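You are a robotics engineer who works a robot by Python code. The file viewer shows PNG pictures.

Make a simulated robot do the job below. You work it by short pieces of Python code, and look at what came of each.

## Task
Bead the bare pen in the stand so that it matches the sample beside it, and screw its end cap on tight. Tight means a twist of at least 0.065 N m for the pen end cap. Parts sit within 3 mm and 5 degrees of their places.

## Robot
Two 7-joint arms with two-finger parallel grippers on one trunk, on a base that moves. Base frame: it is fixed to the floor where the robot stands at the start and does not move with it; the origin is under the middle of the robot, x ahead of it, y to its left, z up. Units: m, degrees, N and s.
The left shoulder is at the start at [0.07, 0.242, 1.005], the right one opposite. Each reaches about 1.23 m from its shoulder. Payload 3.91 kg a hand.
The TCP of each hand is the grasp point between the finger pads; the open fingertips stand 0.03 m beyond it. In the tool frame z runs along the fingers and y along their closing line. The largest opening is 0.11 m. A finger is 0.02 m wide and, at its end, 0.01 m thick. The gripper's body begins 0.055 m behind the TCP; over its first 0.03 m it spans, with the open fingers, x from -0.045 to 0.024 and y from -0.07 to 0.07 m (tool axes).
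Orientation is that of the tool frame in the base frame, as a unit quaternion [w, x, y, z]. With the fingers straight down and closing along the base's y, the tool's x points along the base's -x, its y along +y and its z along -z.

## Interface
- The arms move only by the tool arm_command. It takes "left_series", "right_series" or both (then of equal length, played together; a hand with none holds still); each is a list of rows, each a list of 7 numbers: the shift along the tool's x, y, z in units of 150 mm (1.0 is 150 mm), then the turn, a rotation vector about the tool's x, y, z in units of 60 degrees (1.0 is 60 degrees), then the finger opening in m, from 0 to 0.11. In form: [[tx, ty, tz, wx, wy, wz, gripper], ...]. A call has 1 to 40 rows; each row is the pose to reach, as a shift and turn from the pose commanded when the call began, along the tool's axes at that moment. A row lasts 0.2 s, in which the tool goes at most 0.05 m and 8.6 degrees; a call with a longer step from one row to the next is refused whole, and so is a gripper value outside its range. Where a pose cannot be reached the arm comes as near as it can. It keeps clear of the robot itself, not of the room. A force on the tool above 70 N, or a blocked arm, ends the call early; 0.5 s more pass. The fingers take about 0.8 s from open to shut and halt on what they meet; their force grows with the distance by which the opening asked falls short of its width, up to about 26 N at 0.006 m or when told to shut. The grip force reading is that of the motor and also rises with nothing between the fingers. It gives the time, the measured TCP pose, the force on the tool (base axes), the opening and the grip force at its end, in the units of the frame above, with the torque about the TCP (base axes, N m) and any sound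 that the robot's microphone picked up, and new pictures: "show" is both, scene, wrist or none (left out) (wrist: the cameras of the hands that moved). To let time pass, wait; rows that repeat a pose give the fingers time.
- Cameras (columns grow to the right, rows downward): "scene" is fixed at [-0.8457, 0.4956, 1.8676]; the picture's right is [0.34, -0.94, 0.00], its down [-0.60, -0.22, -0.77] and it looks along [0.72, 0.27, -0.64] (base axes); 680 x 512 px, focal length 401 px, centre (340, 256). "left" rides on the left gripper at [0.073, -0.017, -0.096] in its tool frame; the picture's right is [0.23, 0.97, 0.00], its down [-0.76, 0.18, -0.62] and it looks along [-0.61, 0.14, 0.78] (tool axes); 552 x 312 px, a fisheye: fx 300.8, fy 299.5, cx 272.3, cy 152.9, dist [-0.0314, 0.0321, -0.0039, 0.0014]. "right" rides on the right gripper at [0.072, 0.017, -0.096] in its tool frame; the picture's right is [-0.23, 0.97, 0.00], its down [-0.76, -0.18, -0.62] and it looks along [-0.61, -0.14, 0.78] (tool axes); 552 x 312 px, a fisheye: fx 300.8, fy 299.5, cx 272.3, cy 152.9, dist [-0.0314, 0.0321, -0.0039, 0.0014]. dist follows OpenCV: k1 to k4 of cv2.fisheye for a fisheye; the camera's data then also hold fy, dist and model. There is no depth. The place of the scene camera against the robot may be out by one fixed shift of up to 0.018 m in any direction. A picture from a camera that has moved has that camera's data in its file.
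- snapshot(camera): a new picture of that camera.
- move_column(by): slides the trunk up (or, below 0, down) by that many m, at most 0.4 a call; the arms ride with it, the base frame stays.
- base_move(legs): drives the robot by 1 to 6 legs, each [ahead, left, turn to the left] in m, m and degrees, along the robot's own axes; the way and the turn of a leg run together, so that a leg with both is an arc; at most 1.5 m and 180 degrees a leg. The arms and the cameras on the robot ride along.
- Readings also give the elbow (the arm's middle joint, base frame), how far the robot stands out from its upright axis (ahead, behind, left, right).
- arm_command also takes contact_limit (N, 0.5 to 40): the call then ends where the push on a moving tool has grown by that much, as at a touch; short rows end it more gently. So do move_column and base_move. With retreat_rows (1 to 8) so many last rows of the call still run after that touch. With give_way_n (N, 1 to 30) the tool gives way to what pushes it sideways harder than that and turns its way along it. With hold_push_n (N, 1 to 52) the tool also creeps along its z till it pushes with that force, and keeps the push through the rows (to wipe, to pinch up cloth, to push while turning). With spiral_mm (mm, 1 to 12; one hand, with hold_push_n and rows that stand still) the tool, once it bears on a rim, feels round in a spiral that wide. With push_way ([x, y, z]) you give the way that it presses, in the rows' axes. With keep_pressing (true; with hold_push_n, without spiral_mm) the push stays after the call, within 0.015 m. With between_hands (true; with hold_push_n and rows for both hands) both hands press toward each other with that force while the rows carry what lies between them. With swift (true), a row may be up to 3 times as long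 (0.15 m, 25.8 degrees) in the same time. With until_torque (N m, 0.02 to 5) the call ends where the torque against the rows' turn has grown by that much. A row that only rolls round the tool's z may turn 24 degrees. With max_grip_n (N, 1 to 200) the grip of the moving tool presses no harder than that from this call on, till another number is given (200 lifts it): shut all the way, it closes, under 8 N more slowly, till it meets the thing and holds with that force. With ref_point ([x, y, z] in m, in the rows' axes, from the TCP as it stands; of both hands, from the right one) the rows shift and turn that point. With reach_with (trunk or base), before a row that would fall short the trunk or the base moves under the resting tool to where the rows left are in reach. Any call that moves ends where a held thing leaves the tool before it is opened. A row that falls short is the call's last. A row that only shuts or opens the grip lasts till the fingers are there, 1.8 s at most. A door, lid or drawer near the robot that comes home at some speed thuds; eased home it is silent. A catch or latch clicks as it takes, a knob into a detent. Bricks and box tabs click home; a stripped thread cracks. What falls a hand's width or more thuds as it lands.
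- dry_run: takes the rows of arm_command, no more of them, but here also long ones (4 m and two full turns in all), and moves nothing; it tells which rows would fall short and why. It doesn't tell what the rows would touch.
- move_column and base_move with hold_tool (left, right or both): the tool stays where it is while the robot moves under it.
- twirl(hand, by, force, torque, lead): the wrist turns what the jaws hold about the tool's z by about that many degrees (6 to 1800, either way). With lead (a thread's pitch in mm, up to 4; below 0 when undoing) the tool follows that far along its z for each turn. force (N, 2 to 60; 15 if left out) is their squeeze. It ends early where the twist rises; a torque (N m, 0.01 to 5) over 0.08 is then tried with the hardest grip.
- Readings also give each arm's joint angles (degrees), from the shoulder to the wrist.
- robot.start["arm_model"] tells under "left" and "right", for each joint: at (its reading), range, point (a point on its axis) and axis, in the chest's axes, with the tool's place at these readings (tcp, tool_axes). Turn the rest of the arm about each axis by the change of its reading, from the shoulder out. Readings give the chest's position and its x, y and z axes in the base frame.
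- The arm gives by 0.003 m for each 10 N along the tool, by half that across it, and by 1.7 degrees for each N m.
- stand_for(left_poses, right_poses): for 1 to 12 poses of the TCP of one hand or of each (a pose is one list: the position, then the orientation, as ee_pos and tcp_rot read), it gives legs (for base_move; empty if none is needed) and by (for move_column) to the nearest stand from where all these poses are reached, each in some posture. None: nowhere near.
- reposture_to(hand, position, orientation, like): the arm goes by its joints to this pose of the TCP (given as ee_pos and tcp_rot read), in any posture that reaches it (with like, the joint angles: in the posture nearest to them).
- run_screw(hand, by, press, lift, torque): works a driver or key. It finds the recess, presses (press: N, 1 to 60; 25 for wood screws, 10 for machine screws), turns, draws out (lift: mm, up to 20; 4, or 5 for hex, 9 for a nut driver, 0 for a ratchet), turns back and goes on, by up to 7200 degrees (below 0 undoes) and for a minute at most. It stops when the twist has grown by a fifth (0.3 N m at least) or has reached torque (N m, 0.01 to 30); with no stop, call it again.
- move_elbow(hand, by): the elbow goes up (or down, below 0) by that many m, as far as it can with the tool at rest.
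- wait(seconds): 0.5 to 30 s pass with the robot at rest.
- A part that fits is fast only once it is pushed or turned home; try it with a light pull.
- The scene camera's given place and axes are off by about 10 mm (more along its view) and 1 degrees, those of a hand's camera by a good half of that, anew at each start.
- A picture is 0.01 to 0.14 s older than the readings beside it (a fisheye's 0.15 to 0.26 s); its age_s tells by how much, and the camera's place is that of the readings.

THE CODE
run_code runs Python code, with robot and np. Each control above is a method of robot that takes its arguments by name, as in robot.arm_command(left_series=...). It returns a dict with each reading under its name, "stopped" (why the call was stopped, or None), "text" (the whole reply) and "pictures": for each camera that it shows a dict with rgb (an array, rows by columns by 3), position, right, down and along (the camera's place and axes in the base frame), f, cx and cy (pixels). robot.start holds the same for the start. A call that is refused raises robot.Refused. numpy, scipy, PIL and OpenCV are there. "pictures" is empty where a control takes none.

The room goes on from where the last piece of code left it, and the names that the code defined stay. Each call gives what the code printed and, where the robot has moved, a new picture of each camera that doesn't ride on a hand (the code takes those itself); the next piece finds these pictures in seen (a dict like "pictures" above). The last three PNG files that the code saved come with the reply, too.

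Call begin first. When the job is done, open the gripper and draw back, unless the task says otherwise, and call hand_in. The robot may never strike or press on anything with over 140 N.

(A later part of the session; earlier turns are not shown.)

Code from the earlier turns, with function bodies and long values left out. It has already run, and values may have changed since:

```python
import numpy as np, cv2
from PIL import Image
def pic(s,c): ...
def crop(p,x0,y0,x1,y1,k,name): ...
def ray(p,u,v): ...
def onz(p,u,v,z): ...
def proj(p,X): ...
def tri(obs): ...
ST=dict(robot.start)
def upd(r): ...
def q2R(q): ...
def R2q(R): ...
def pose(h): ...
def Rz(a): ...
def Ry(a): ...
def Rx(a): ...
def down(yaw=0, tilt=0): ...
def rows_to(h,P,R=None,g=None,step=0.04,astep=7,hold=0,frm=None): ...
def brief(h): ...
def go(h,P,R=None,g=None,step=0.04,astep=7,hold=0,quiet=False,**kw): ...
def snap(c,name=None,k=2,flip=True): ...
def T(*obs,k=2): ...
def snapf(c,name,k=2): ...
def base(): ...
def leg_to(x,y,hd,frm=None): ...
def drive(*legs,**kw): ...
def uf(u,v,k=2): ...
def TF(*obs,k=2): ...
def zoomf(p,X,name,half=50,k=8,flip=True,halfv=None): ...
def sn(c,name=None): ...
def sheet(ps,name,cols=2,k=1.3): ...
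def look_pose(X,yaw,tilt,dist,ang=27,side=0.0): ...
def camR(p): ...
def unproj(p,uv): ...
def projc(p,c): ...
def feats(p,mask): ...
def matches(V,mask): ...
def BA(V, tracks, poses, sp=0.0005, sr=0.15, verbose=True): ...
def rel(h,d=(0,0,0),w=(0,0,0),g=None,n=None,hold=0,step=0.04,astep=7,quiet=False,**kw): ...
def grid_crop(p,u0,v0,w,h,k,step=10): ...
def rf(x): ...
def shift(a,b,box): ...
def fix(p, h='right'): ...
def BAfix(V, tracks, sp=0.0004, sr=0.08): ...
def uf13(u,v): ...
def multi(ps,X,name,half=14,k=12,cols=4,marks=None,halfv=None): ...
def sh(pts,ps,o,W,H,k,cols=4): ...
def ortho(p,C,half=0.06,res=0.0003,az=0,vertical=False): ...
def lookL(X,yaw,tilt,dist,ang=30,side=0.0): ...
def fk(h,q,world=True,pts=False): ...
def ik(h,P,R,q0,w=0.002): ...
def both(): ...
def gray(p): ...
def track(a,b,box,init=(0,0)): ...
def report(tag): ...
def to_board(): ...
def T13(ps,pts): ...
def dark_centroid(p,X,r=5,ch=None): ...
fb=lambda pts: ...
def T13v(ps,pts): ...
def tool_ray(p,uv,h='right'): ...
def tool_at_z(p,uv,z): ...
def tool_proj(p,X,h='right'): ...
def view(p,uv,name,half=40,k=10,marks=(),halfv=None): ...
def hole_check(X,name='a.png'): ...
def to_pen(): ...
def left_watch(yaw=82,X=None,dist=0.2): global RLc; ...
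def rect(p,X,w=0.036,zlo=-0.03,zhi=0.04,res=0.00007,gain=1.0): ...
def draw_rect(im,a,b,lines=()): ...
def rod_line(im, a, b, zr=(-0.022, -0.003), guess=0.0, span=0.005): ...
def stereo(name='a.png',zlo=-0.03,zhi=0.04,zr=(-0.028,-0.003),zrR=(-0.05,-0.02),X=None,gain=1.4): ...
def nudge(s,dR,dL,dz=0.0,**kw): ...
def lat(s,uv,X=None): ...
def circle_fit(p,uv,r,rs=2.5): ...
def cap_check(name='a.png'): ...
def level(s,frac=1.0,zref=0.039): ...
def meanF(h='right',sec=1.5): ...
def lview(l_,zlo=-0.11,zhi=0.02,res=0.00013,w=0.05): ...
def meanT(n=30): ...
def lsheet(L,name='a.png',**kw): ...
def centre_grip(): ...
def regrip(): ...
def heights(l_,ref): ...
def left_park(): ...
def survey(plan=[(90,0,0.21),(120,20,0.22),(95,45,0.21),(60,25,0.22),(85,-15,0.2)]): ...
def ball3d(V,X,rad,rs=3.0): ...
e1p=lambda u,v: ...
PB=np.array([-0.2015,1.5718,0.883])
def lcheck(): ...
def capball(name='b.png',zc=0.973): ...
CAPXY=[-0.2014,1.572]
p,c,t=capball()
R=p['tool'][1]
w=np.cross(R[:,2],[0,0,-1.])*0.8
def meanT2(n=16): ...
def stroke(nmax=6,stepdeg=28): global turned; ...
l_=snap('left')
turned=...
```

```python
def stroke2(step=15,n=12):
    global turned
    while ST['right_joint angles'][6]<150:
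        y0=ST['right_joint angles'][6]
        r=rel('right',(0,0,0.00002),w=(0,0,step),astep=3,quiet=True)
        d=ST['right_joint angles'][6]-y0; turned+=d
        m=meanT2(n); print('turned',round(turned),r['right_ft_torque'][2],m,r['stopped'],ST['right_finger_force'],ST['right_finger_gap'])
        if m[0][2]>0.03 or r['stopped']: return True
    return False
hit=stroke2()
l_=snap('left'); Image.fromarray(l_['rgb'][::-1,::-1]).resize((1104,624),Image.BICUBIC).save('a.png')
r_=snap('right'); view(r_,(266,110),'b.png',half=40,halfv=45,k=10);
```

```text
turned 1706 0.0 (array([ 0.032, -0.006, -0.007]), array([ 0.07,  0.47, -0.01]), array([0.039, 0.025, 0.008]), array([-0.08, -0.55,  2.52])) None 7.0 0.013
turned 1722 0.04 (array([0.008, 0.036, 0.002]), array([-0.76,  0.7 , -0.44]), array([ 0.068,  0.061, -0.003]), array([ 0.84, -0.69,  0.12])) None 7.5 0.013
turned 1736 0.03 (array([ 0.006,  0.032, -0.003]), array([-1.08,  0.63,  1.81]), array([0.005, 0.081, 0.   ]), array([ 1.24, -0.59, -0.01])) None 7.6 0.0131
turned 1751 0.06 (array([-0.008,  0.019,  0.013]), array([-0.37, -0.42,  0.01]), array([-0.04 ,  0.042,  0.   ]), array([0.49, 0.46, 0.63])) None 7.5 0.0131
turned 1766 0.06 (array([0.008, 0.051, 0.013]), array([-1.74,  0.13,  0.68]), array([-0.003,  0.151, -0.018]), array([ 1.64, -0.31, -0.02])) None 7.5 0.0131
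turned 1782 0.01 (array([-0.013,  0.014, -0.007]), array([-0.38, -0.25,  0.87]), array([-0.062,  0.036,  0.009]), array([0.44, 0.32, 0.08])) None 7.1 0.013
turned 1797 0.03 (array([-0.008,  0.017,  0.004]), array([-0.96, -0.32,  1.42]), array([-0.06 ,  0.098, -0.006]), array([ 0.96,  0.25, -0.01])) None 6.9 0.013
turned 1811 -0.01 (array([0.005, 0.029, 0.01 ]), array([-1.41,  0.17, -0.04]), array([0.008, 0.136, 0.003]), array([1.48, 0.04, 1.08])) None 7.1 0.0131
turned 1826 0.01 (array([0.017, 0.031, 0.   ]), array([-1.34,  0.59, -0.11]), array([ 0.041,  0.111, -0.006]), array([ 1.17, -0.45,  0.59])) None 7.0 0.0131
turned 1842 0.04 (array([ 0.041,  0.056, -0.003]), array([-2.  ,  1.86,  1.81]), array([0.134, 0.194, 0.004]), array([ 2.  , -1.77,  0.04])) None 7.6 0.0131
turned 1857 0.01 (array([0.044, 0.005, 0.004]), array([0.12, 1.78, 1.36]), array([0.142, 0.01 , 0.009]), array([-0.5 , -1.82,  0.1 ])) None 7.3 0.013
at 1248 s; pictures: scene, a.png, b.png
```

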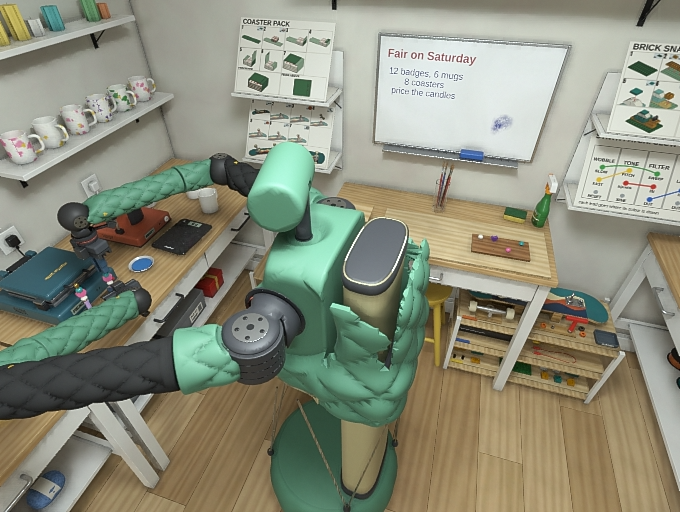

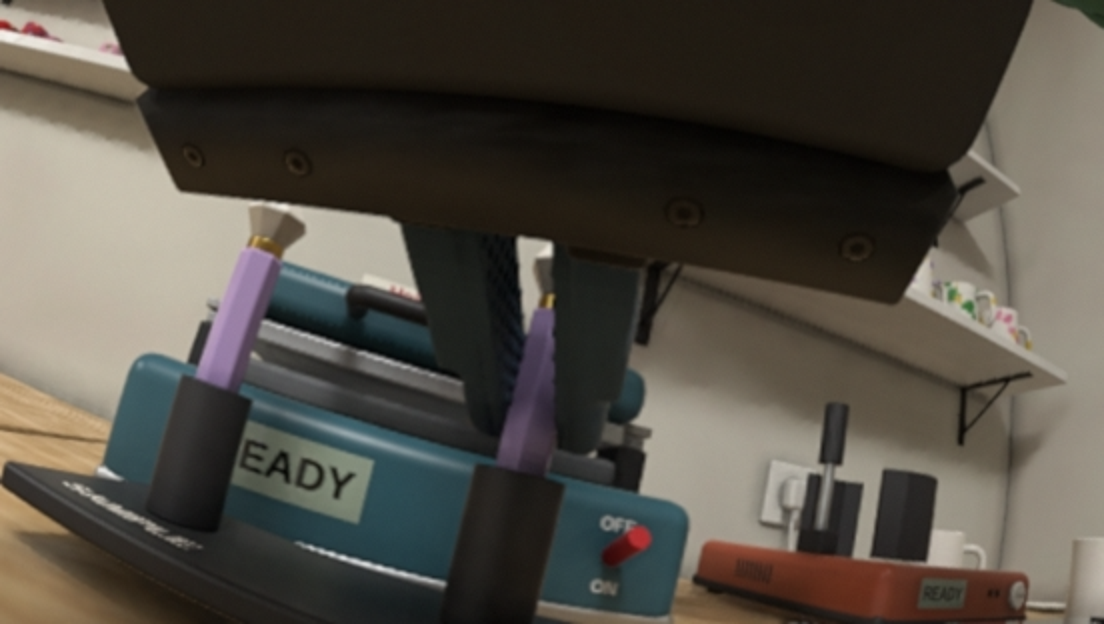

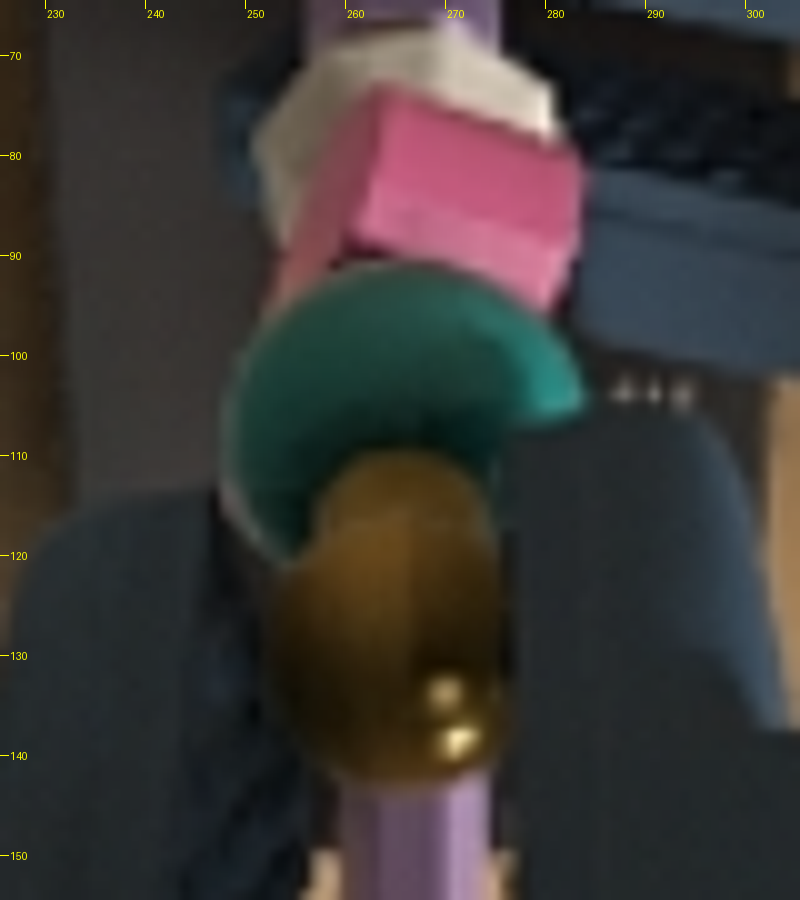

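```python
def centre_grip(F=200):
    for i in range(4):
        p,c,t=capball()
        if abs(t[0])<0.0006 and abs(t[1]+0.0002)<0.0004 and abs(t[2]-0.026)<0.0012: break
        rel('right',(0.6*t[0],0.6*(t[1]+0.0002),0.6*(t[2]-0.026)),quiet=True)
    rel('right',g=0.0,hold=4,max_grip_n=6,quiet=True)
    if F>6: rel('right',g=0.0,hold=3,max_grip_n=F)
def regrip(F=200):
    rel('right',g=0.022,hold=1,quiet=True)
    rel('right',(0,0,0),w=(0,0,-(ST['right_joint angles'][6]+13)),astep=12,quiet=True)
    centre_grip(F)
regrip(6)
def probe(th,deg=10,n=10):
    global turned
    y0=ST['right_joint angles'][6]
    r=rel('right',(0,0,0),w=(0,0,deg),n=n,until_torque=th,quiet=True)
    d=ST['right_joint angles'][6]-y0; turned+=d
    print(f"stop {th}: went {d:.1f} of {deg}", 'STOP '+r['stopped'][:18] if r['stopped'] else '-',r['right_ft_torque'],r['right_ft_force'],'grip',r['right_finger_force'])
    return r['stopped'] is not None
for th in (0.02,0.03,0.045,0.06,0.08):
    if not probe(th): break
```

```text
ball px [267.37 129.59] 13.98 tool [-0.08  0.46 26.62] [-0.202   1.5702  0.9996] [ 0.0078 -0.006  -1.    ]
ball px [267.46 129.42] 14.02 tool [ 0.    0.52 26.63] [-0.202   1.5701  0.9996] [ 0.0078 -0.0066 -0.9999]
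ball px [273.74 130.16] 14.53 tool [-0.36  3.56 25.53] [-0.2018  1.5698  0.9986] [ 0.008  -0.0078 -0.9999]
ball px [261.23 130.92] 14.0 tool [ 0.11 -2.56 26.17] [-0.2024  1.5726  0.9992] [ 0.0095 -0.0076 -0.9999]
stop 0.02: went 0.2 of 10 STOP stopped in row 2 ( [-0.05, 0.01, 0.0] [-1.0, -0.5, 1.3] grip 6.8
stop 0.03: went 1.9 of 10 STOP stopped in row 3 ( [0.02, 0.09, -0.03] [-1.8, 1.5, 2.9] grip 6.1
stop 0.045: went 9.7 of 10 - [-0.01, -0.04, 0.0] [1.1, -1.1, -0.1] grip 6.3
at 1264 s; pictures: scene, b.png
```

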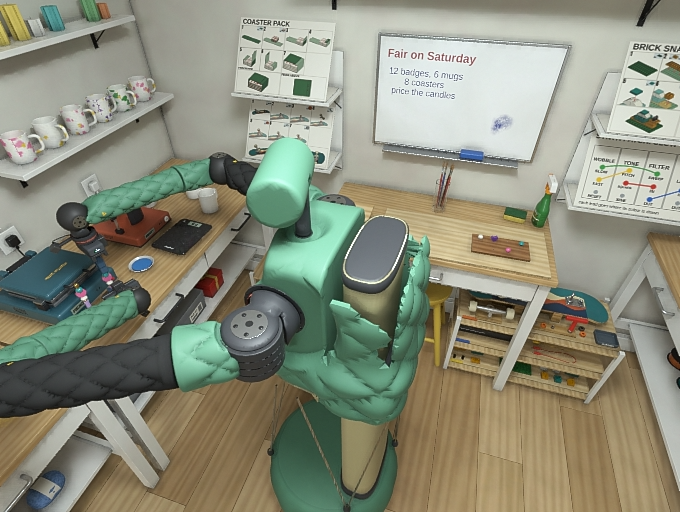

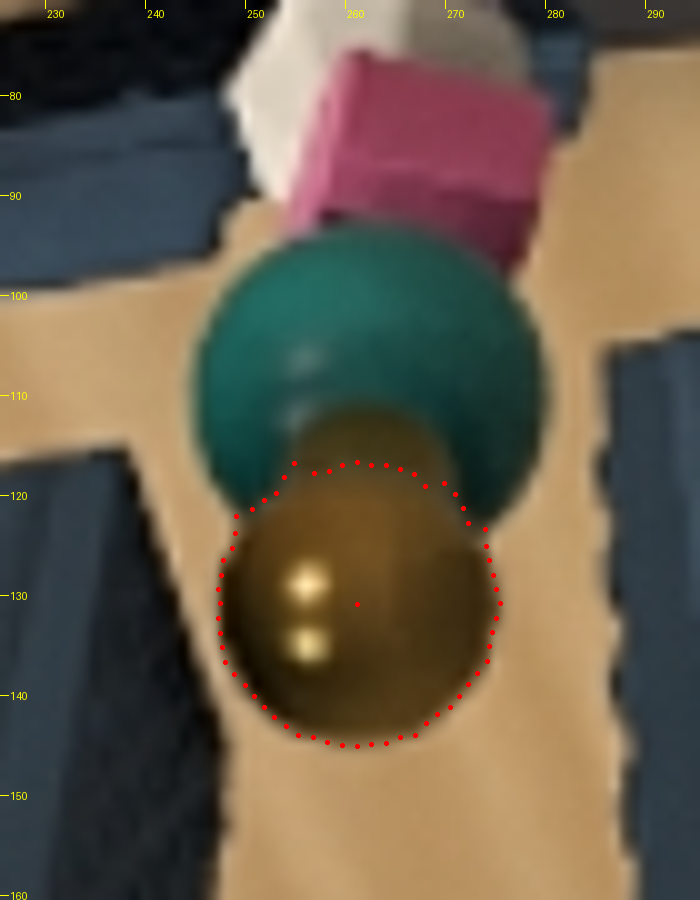

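```python
def capball(name='b.png',zc=0.973):
    p=fix(sn('right')); X=np.array([CAPXY[0],CAPXY[1],zc]); r0=0.00655/np.linalg.norm(X-p['position'])*300
    # find the two highlights first, then fit the rim
    g=p['rgb'].astype(float); u,v=proj(p,X); ui,vi=int(u),int(v)
    sub=cv2.GaussianBlur(g[...,0]+g[...,1]-0.5*g[...,2],(0,0),1.0)
    best=None
    for du in range(-6,7,2):
        for dv in range(-4,5,2):
            c,r,pts=circle_fit(p,(u+du,v+dv),r0,2.0); e=np.median(np.abs(np.linalg.norm(pts-c,axis=1)-r0))+abs(r-r0)*0.3
            if best is None or e<best[0]: best=(e,c,r,pts)
    e,c,r,pts=best
    P,R=p['tool']; t=R.T@(onz(p,*c,zc)-P); print('ball px',np.round(c,2),round(r,2),round(e,2),'tool',np.round(t*1e3,2),np.round(P,4),np.round(R[:,2],4))
    view(p,c-[0,15],name,half=35,halfv=45,k=10,marks=[c]+list(pts)); return p,c,t
CAPXY=[-0.2022,1.5705]
rel('right',g=0.022,hold=1,quiet=True)
p,c,t=capball(); R=p['tool'][1]; w=np.cross(R[:,2],[0,0,-1.])*0.8
rel('right',(0,0,0),w=np.degrees(R.T@w),n=2,ref_point=[0,0,0.026])
centre_grip(18)
print(meanT2(8))
for th in (0.03,0.045,0.06):
    if not probe(th): break
```

```text
ball px [264.96 128.48] 13.81 0.43 tool [ 0.93 -0.5  26.44] [-0.201   1.5709  0.9995] [ 1.620e-02 -3.000e-04 -9.999e-01]
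right p=[-0.2008  1.5712  0.9991] z=[ 0.   -0.01 -1.  ] yaw=-19.0 F=[-0.8, -0.5, -0.1] T=[-0.02, -0.03, 0.01] gap=0.022 gf=0.1 q=[88.8, 23.3, -85.5, 92.8, -91.0, 94.0, -1.7] t=1266.0 stop=None
ball px [266.45 122.6 ] 13.61 0.73 tool [ 4.38  1.05 25.97] [-0.2001  1.5709  0.999 ] [ 0.0014 -0.009  -1.    ]
ball px [256.23 129.24] 12.95 0.84 tool [ 1.84 -4.61 25.81] [-0.2027  1.5726  0.9988] [ 0.0015 -0.0084 -1.    ]
ball px [270.46 133.34] 13.78 0.39 tool [-1.55  1.67 25.09] [-0.2036  1.5702  0.9981] [ 0.0015 -0.0088 -1.    ]
ball px [266.73 133.74] 13.32 0.32 tool [-1.75 -0.24 25.63] [-0.2029  1.5711  0.9986] [ 0.0016 -0.01   -0.9999]
right p=[-0.2032  1.5699  0.9989] z=[ 0.006 -0.003 -1.   ] yaw=-18.9 F=[1.4, 0.3, -0.3] T=[-0.02, 0.03, 0.02] gap=0.0125 gf=14.3 q=[88.8, 23.1, -85.6, 92.9, -91.3, 94.0, -1.5] t=1273.3 stop=None
(array([-0.005, -0.021,  0.003]), array([ 1.1 ,  0.21, -0.01]), array([ 0.031, -0.099,  0.005]), array([-1.08, -0.5 ,  0.72]))
stop 0.03: went 0.2 of 10 STOP stopped in row 2 ( [0.03, -0.05, -0.04] [0.3, -0.1, 0.9] grip 14.3
stop 0.045: went 0.3 of 10 STOP stopped in row 2 ( [-0.04, 0.01, -0.01] [-0.9, 0.1, -0.1] grip 14.9
stop 0.06: went 4.8 of 10 STOP stopped in row 7 ( [0.03, 0.03, -0.01] [-1.5, -0.4, 1.8] grip 14.7
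at 1282 s; pictures: scene, b.png
```

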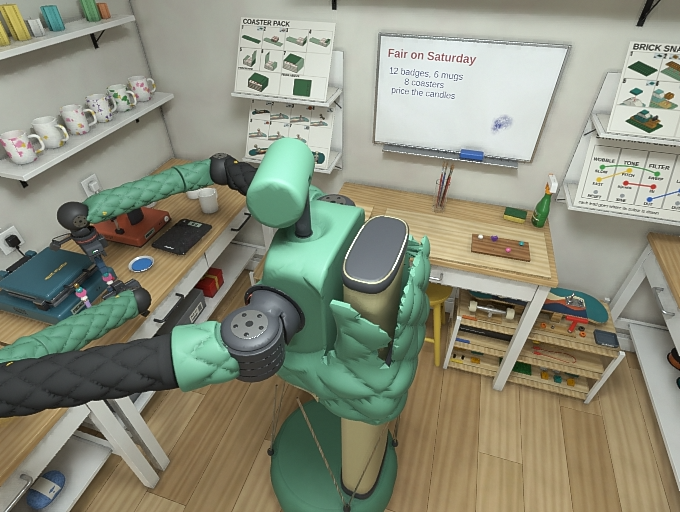

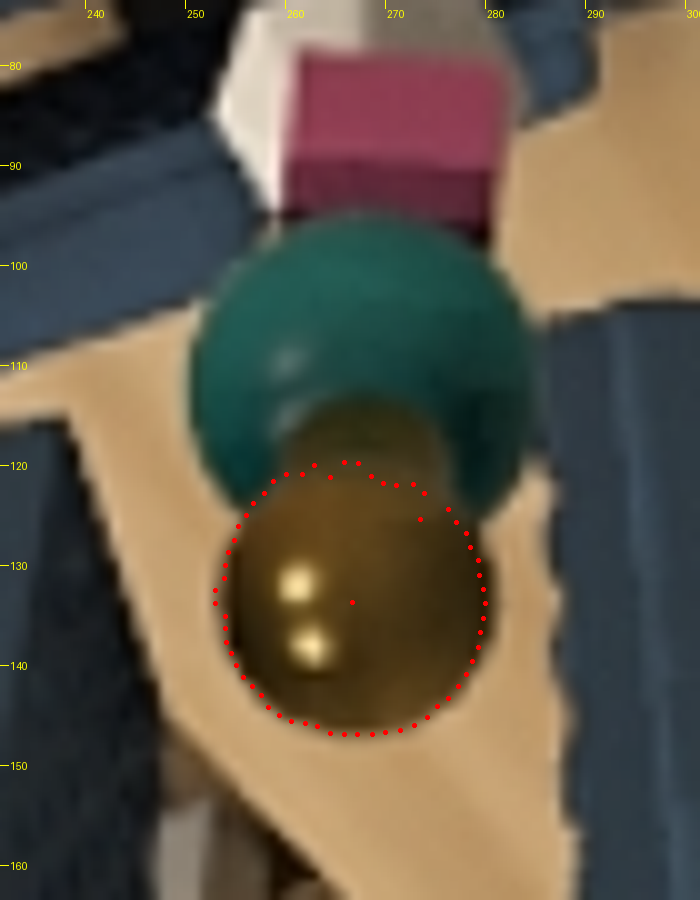

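```python
rel('left',g=0.03,hold=1)
print(meanT(8))
def lv2(l_):
    im,a,b,ex=rect(l_,PB,w=0.034,zlo=-0.03,zhi=0.04,res=0.0001,gain=1.5); return np.array(draw_rect(im,a,b))
A=[snap('left')]
for i in range(3):
    hit=probe(0.035,deg=10,n=5); print(meanT(10)); A.append(snap('left'))
    print('sample shift',np.round(track(A[0],A[-1],(415,45,480,130)),2))
    if hit: break
Image.fromarray(np.hstack([lv2(a) for a in A])).save('a.png')
```

```text
left p=[-0.2071  1.5548  0.8904] z=[ 0.306  0.885 -0.351] yaw=71.1 F=[-1.2, -0.6, -0.5] T=[0.03, -0.02, 0.01] gap=0.0299 gf=0.0 q=[92.2, 37.0, -117.6, 118.8, -1.6, -59.9, 106.6] t=1282.5 stop=None
(array([ 0.005, -0.01 ,  0.   ]), array([0.008, 0.007, 0.004]), array([-0.13, -0.08,  1.57]))
stop 0.035: went 9.6 of 10 - [-0.02, -0.01, 0.01] [0.0, -0.2, 0.5] grip 14.7
(array([0.001, 0.002, 0.02 ]), array([0.005, 0.007, 0.007]), array([0.14, 0.01, 1.06]))
sample shift [-0.13  0.02]
stop 0.035: went 10.1 of 10 - [0.05, -0.07, 0.06] [0.4, -0.3, 0.1] grip 15.2
(array([-0.031,  0.016,  0.012]), array([0.01 , 0.005, 0.007]), array([-0.  , -0.24,  0.05]))
sample shift [-0.33 -0.04]
stop 0.035: went 9.7 of 10 - [0.05, 0.01, 0.0] [-0.2, -0.6, 2.3] grip 15.3
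(array([-0.007,  0.024,  0.003]), array([0.008, 0.004, 0.004]), array([-0.04, -0.29,  1.35]))
sample shift [-0.64 -0.07]
at 1308 s; pictures: scene, a.png
```

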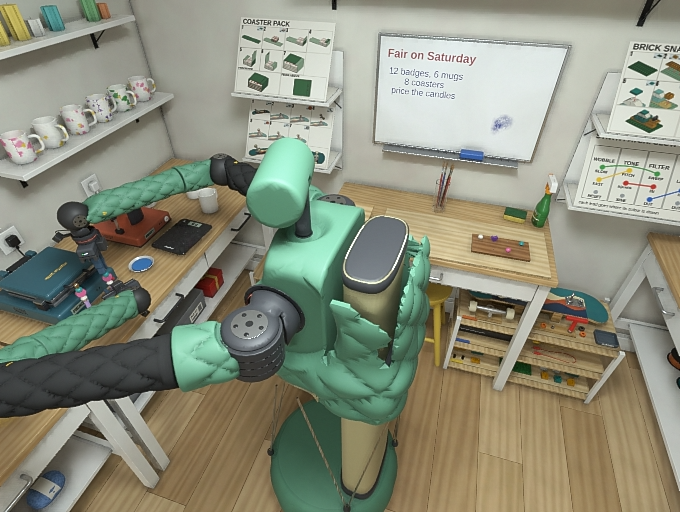

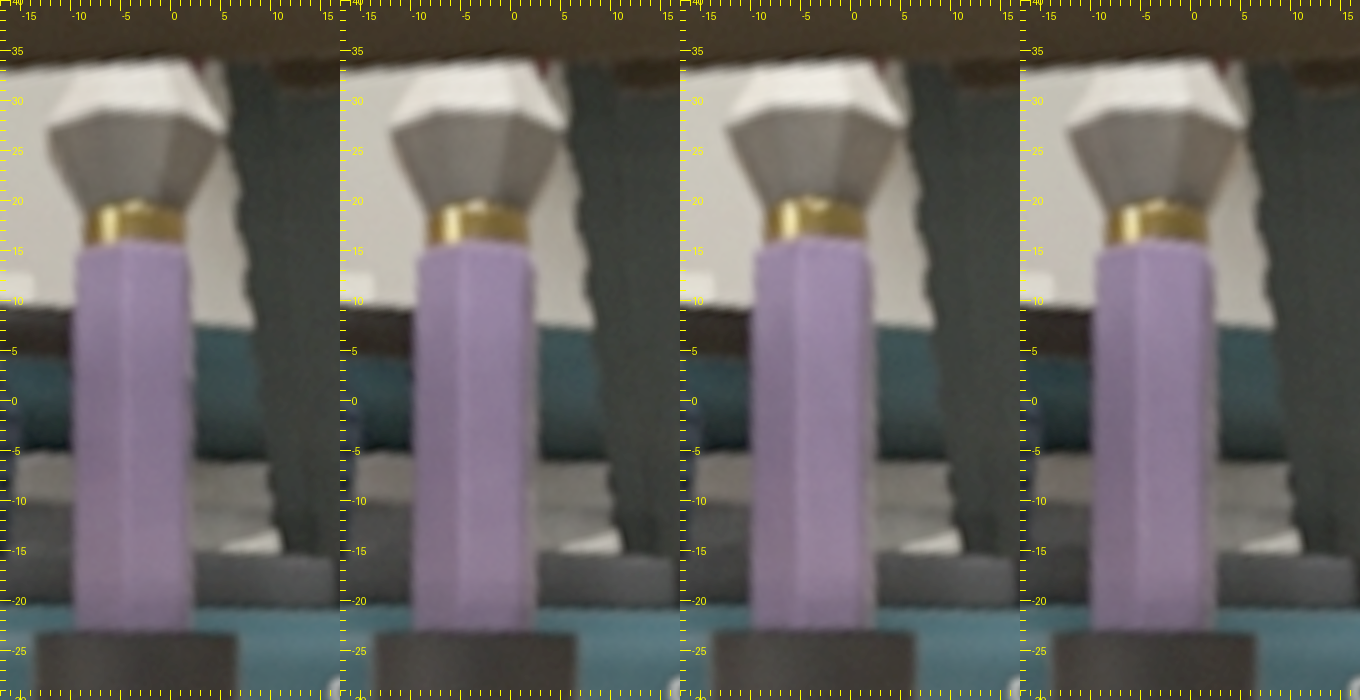

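```python
rel('right',g=0.024,hold=1,quiet=True)
rel('left',(0,0,-0.06),step=0.01,contact_limit=4)
rel('left',g=0.11,hold=2)
PW=np.array([-0.2015,1.5715,0.9672])
P,R=lookL(PW,82,75,0.2)
go('left',P+[0,-0.02,0.0],R); go('left',P+[0,0,0.028],R)
rel('right',(0,0,0),w=(0,0,77-ST['right_joint angles'][6]),astep=12,quiet=True)
upd(robot.wait(seconds=0.5)); C2=[snap('left')]; C2n=[turned]
im,a,b,_=rect(C2[0],PW,w=0.05,zlo=-0.075,zhi=0.02,res=0.0001,gain=1.3); draw_rect(im,a,b).save('a.png'); print(turned,C2[0]['position'])
```

```text
left p=[-0.2255  1.5011  0.9118] z=[ 0.306  0.885 -0.351] yaw=71.1 F=[-0.5, -0.3, 0.1] T=[0.02, 0.0, 0.01] gap=0.0299 gf=0.2 q=[91.4, 40.9, -117.0, 126.2, -2.7, -64.1, 104.9] t=1311.9 stop=None
left p=[-0.2254  1.5011  0.9114] z=[ 0.305  0.885 -0.352] yaw=71.2 F=[0.4, -0.4, 0.2] T=[0.01, 0.0, 0.0] gap=0.1101 gf=0.1 q=[91.3, 41.0, -116.9, 126.2, -2.6, -64.0, 105.0] t=1313.2 stop=None
left p=[-0.2067  1.4709  0.9607] z=[ 0.136  0.956 -0.259] yaw=81.9 F=[0.1, -0.4, -0.2] T=[-0.02, -0.01, 0.0] gap=0.1101 gf=0.0 q=[89.9, 36.8, -112.0, 130.6, -1.5, -84.1, 105.2] t=1314.1 stop=None
left p=[-0.2047  1.4916  0.9902] z=[ 0.138  0.956 -0.259] yaw=81.8 F=[0.0, -0.1, 0.4] T=[0.02, -0.05, 0.0] gap=0.1101 gf=0.0 q=[91.6, 37.3, -109.5, 129.4, 1.8, -81.9, 103.3] t=1314.7 stop=None
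1903.1999999999998 [-0.2041  1.3813  0.9445]
at 1316 s; pictures: scene, a.png
```

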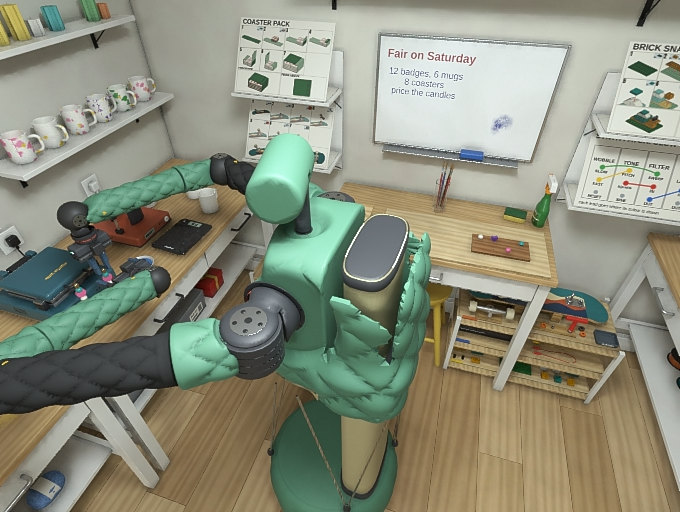

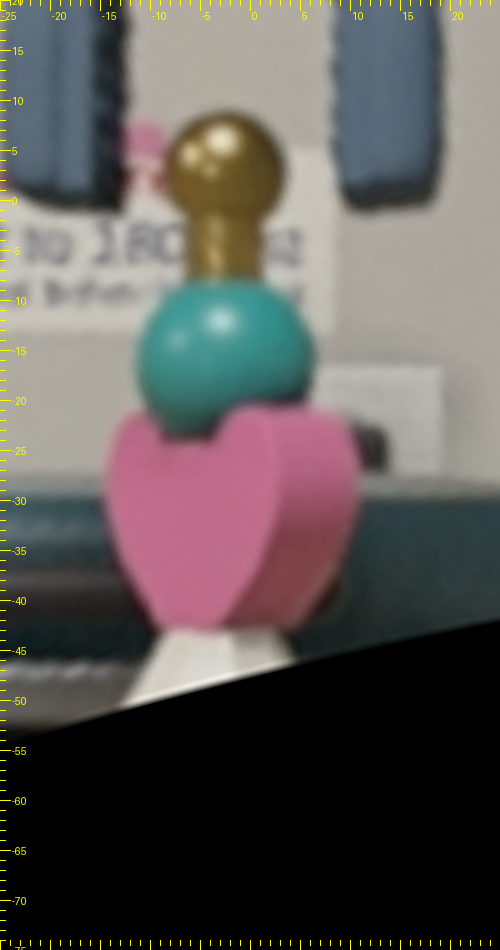

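```python
import inspect
print(brief('right')); print(brief('left'))
print(turned)
```

```text
right p=[-0.2016  1.5715  0.9992] z=[-0.003 -0.018 -1.   ] yaw=-97.7 F=[0.6, 0.1, 0.0] T=[0.01, 0.0, 0.0] gap=0.0236 gf=0.1 q=[87.4, 23.2, -84.7, 92.5, -91.8, 94.4, 76.9] t=1316.3 stop=None
left p=[-0.205   1.4918  0.9898] z=[ 0.138  0.957 -0.257] yaw=81.8 F=[-0.7, 0.2, 0.7] T=[0.0, 0.0, -0.06] gap=0.1101 gf=0.1 q=[91.6, 37.3, -109.5, 129.4, 1.7, -82.0, 103.3] t=1316.3 stop=None
1903.1999999999998
at 1316 s; pictures: none, as the robot has not moved
```

```python
from PIL import Image
pl=snap('left'); pr=snap('right')
def up(a,k): return np.array(Image.fromarray(a).resize((a.shape[1]*k,a.shape[0]*k),Image.LANCZOS))
Image.fromarray(up(pl['rgb'],2)).save('l.png'); Image.fromarray(up(pr['rgb'],2)).save('r.png')
print(pl.keys())
print(robot.start.keys())
```

```text
dict_keys(['position', 'right', 'down', 'along', 'f', 'cx', 'cy', 'fy', 'dist', 'model', 'age_s', 'rgb', 'tcp'])
dict_keys(['stopped', 'text', 'clock', 'left_ee_pos', 'left_tcp_rot', 'left_ft_force', 'left_ft_torque', 'left_finger_gap', 'left_finger_force', 'left_joint angles', 'left_elbow', 'right_ee_pos', 'right_tcp_rot', 'right_ft_force', 'right_ft_torque', 'right_finger_gap', 'right_finger_force', 'right_joint angles', 'right_elbow', 'trunk travel left (down, up)', 'robot x, y, heading', 'stands out', 'chest position', 'chest axes', 'pictures', 'arm_model'])
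at 1316 s; pictures: l.png, r.png
```

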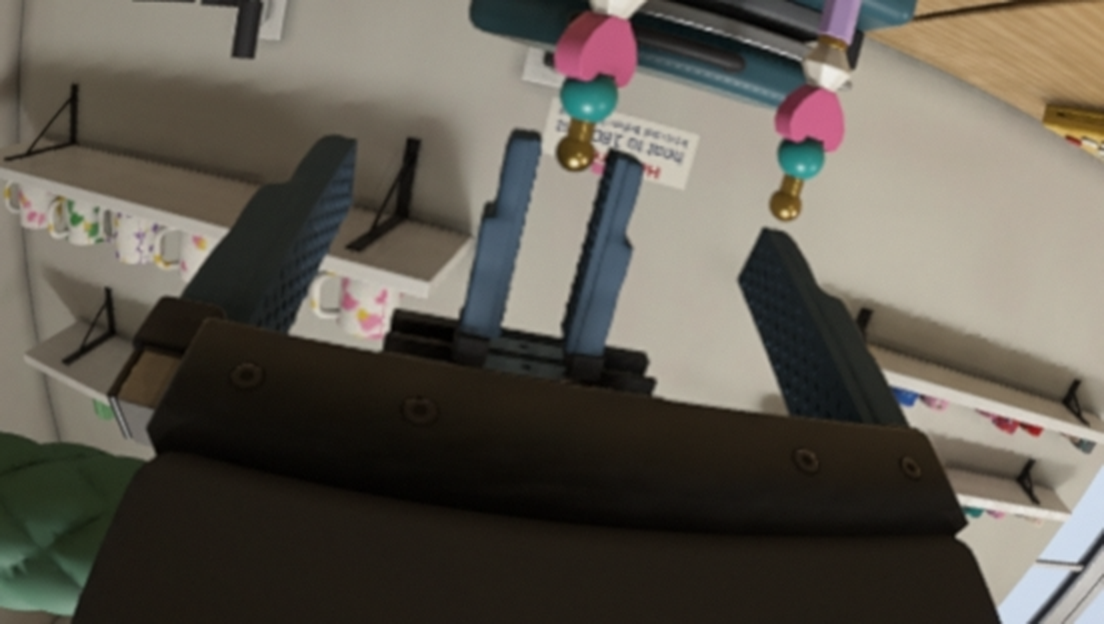

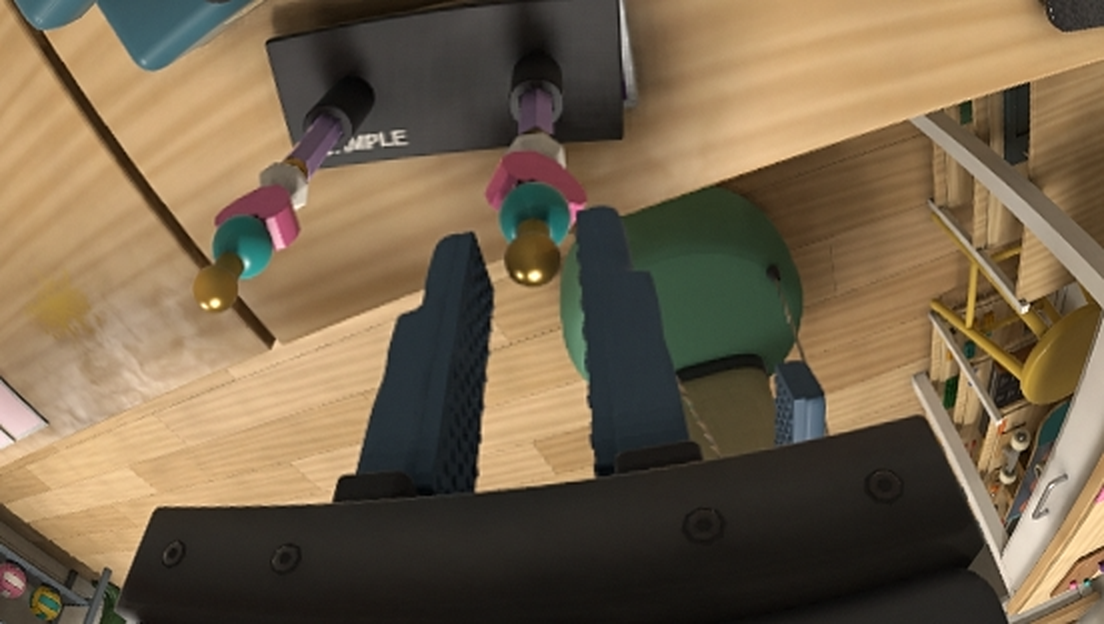

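```python
rel('right',g=0.0,hold=4,max_grip_n=6,quiet=True)
rel('right',g=0.0,hold=3,max_grip_n=18)
SR=[snap('right')]; SL=[snap('left')]; SA=[0]
a0=ST['right_joint angles'][6]
for i in range(7):
    y0=ST['right_joint angles'][6]
    r=rel('right',(0,0,0.00001),w=(0,0,10),n=4,until_torque=0.045,quiet=True)
    turned+=ST['right_joint angles'][6]-y0
    upd(robot.wait(seconds=0.5))
    SR.append(snap('right')); SL.append(snap('left')); SA.append(ST['right_joint angles'][6]-a0)
    print(round(SA[-1],1),r['stopped'],r['right_ft_torque'],r['right_ft_force'])
    if r['stopped']: break
row1=np.hstack([up(p['rgb'][10:150,230:305],4) for p in SR])
Image.fromarray(row1).save('a.png')
row2=np.hstack([up(p['rgb'][0:95,255:335][::-1,::-1],4) for p in SL])
Image.fromarray(row2).save('b.png')
```

```text
right p=[-0.2018  1.5711  0.999 ] z=[-0.001 -0.014 -1.   ] yaw=-98.3 F=[0.1, -0.1, 0.2] T=[-0.01, 0.0, -0.03] gap=0.0126 gf=16.1 q=[87.4, 23.2, -84.7, 92.6, -91.9, 94.4, 77.5] t=1319.1 stop=None
9.6 None [0.0, -0.08, 0.0] [-0.1, -0.7, 0.1]
19.5 None [-0.06, -0.02, 0.03] [-0.1, -0.3, 1.6]
29.6 None [-0.01, -0.01, 0.03] [0.3, -1.6, 2.4]
39.4 None [-0.01, -0.06, 0.02] [0.2, -0.9, 1.9]
49.4 None [-0.03, -0.03, 0.03] [0.9, -1.8, 4.1]
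59.9 None [0.03, -0.05, 0.05] [0.3, -1.2, 2.0]
69.3 None [-0.04, -0.03, 0.06] [0.2, -1.9, 2.4]
at 1335 s; pictures: scene
```

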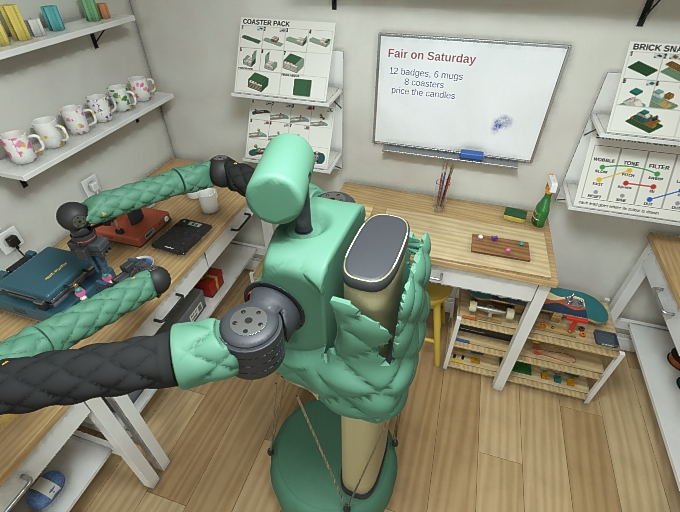

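View /tmp/a.png

```text
The path /tmp/a.png does not exist. Please provide a valid path.
```

```python
import os; print(os.getcwd())
def grid(ims,n):
    rows=[np.hstack(ims[i:i+n]+[np.zeros_like(ims[0])]*(n-len(ims[i:i+n]))) for i in range(0,len(ims),n)]
    return np.vstack(rows)
Image.fromarray(grid([up(p['rgb'][10:150,230:305],4) for p in SR],4)).save('a.png')
Image.fromarray(grid([up(np.ascontiguousarray(p['rgb'][0:95,255:335][::-1,::-1]),4) for p in SL],4)).save('b.png')
```

```text
/workdir/runs/start0
at 1335 s; pictures: a.png, b.png
```

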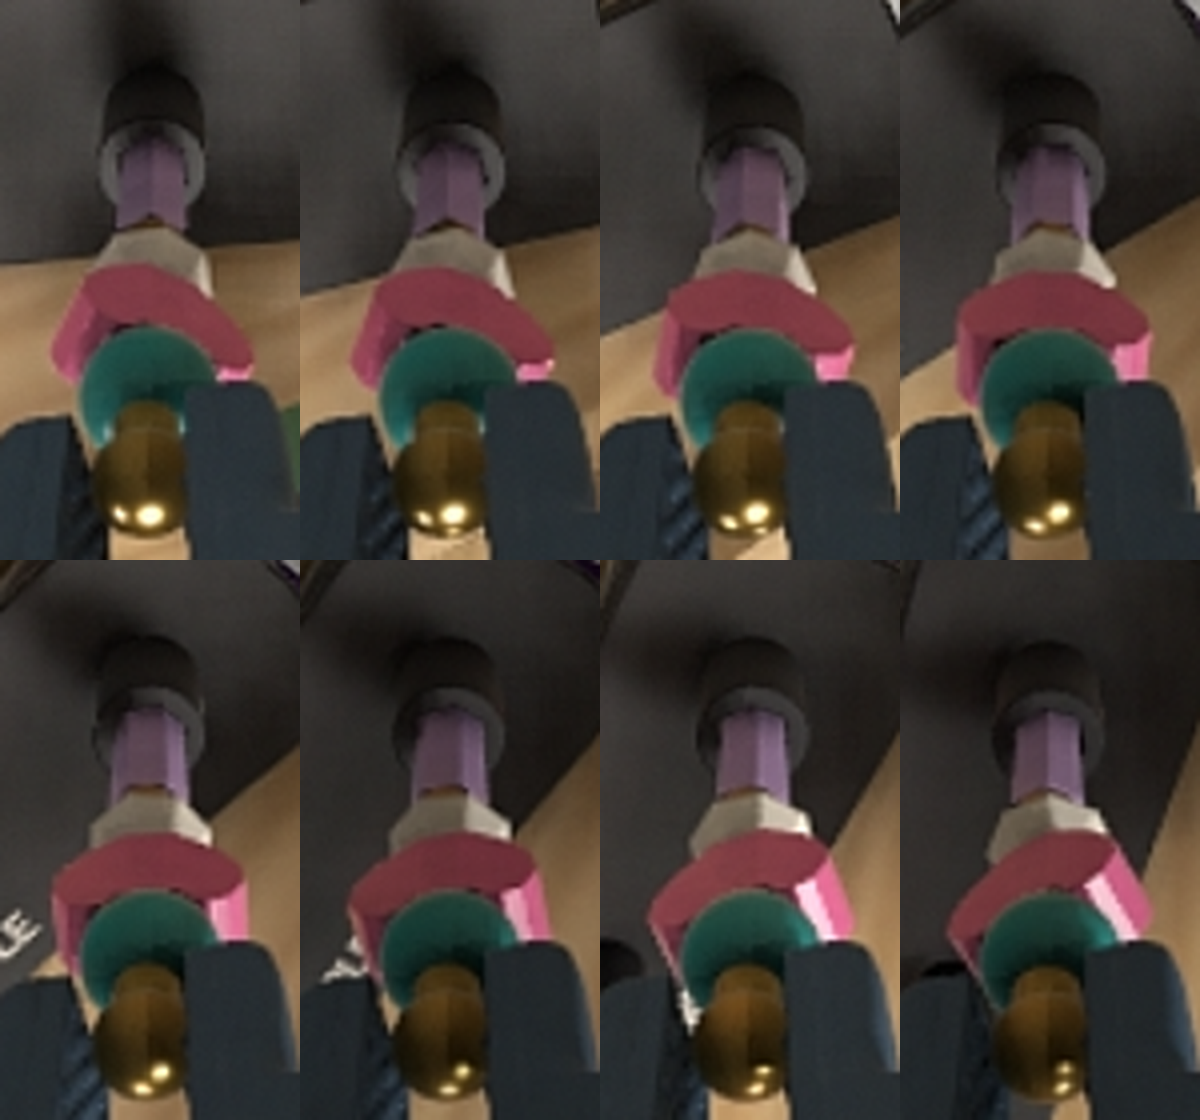

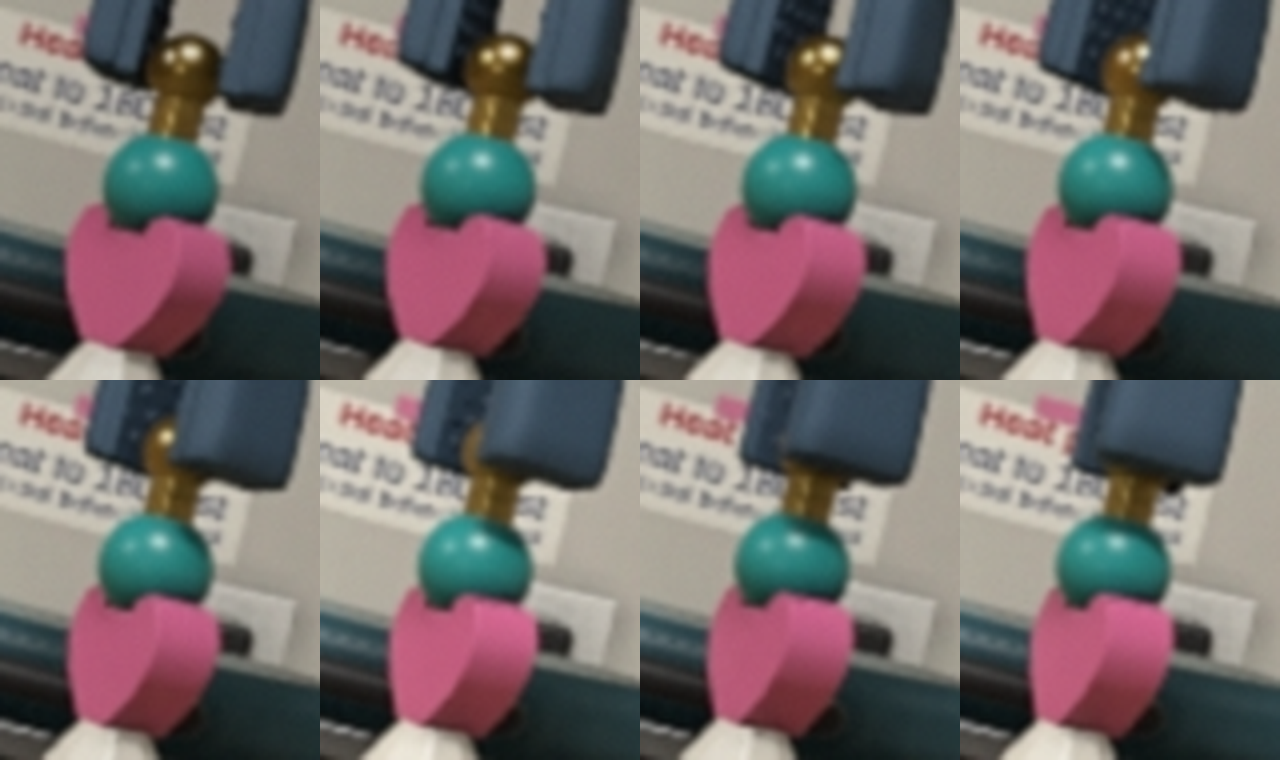

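```python
print(meanT(24))
print(brief('right'))
```

```text
(array([-0.026, -0.004,  0.028]), array([0.005, 0.004, 0.004]), array([ 0.21, -0.51,  3.66]))
right p=[-0.2027  1.5728  0.9978] z=[ 0.004 -0.018 -1.   ] yaw=-167.7 F=[1.5, -0.8, 2.9] T=[0.0, 0.03, 0.01] gap=0.0128 gf=16.2 q=[86.5, 22.9, -83.6, 92.2, -92.7, 95.4, 146.9] t=1347.3 stop=None
at 1347 s; pictures: scene
```

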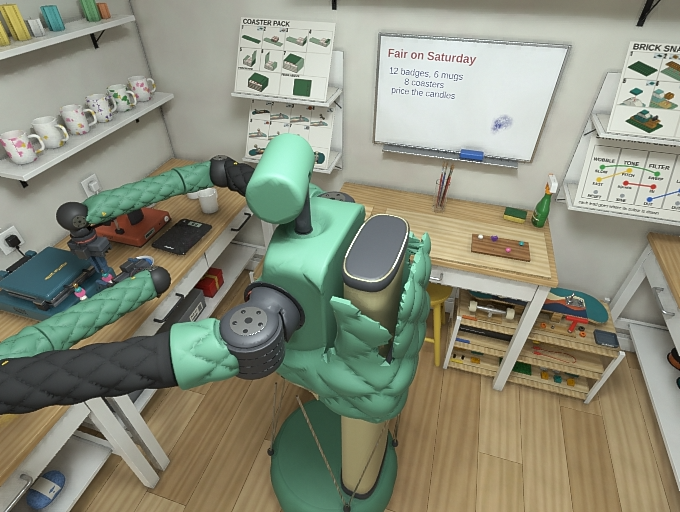

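```python
rel('right',g=0.022,hold=2,quiet=True)
print(meanT(24))
print(brief('right'))
rel('right',(0,0,-0.0008),w=(0,0,-(ST['right_joint angles'][6]-77)),astep=8)
upd(robot.wait(seconds=0.5))
C2.append(snap('left')); C2n.append(turned)
pr=snap('right')
Image.fromarray(grid([up(np.ascontiguousarray(p['rgb'][0:95,255:335][::-1,::-1]),7) for p in C2],2)).save('b.png')
Image.fromarray(up(pr['rgb'],2)).save('r.png')
print(C2n)
```

```text
(array([0.004, 0.002, 0.003]), array([0.005, 0.005, 0.005]), array([-0.02,  0.01,  0.04]))
right p=[-0.2026  1.5721  0.9977] z=[ 0.001 -0.01  -1.   ] yaw=-167.8 F=[0.1, -0.6, -0.3] T=[0.01, 0.0, -0.02] gap=0.0221 gf=0.2 q=[86.5, 23.1, -83.7, 92.6, -93.1, 95.1, 147.0] t=1360.8 stop=None
right p=[-0.2029  1.5704  0.9994] z=[ 0.002 -0.017 -1.   ] yaw=-98.0 F=[-0.1, -0.3, 0.1] T=[-0.04, 0.0, 0.01] gap=0.0221 gf=0.0 q=[86.9, 23.1, -84.1, 92.5, -92.3, 94.8, 77.3] t=1362.9 stop=None
[1903.1999999999998, 1972.3]
at 1363 s; pictures: scene, b.png, r.png
```

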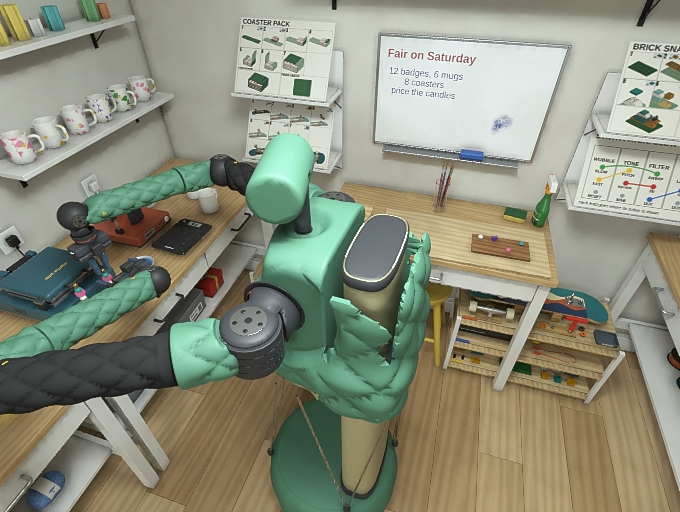

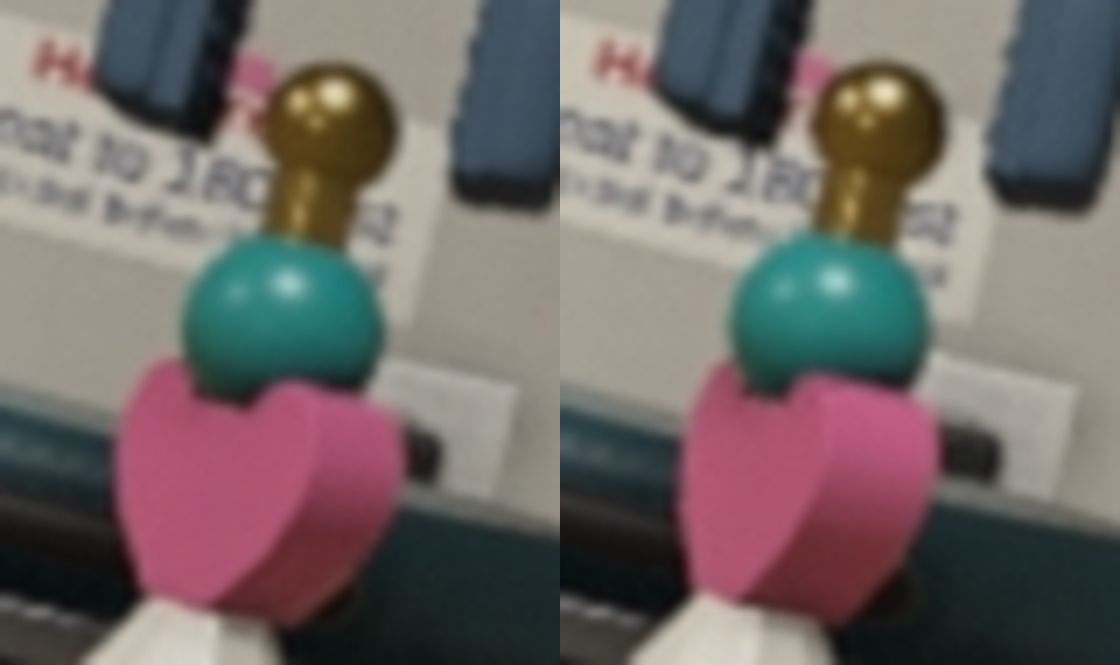

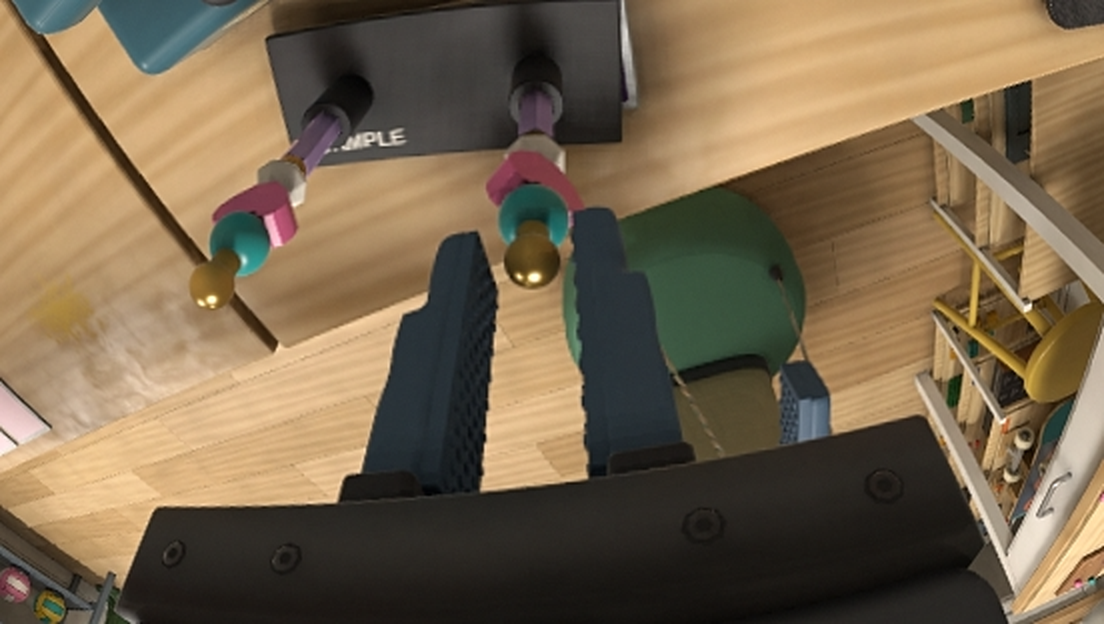

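```python
def samp_px(p):
    im=p['rgb'][60:95,380:420].astype(float)
    m=np.clip((im[...,1]-im[...,0])-25,0,40)*(im[...,2]>im[...,0]+15)
    yy,xx=np.mgrid[60:95,380:420]
    return np.round([(m*xx).sum()/m.sum(),(m*yy).sum()/m.sum()],2)
print([samp_px(p) for p in C2])
PC=np.array([-0.2026,1.5706,0.9990])
def yawnow(h='right'):
    P,R=pose(h); return np.degrees(np.arctan2(-R[1,0],-R[0,0]))
print(yawnow())
def toyaw(y,P=None,astep=8,**kw):
    # turn through the short steps so that the direction is kept
    y0=yawnow(); 
    return go('right',PC if P is None else P,down(y,0),astep=astep,quiet=True,**kw)
toyaw(-8); toyaw(-8); print(brief('right'))
p,c,t=capball()
```

```text
[array([400.38,  80.5 ]), array([399.62,  80.13])]
-98.18913510490988
right p=[-0.2017  1.5715  0.9989] z=[-0.004  0.    -1.   ] yaw=-8.0 F=[-1.0, 0.2, 0.1] T=[-0.01, -0.01, 0.0] gap=0.0221 gf=0.1 q=[87.5, 23.4, -84.9, 93.0, -92.6, 93.6, -12.5] t=1366.6 stop=None
ball px [264.   128.52] 14.12 0.73 tool [ 1.42 -0.85 25.81] [-0.2006  1.5717  0.9988] [-4.6e-03  5.0e-04 -1.0e+00]
at 1367 s; pictures: scene, b.png
```

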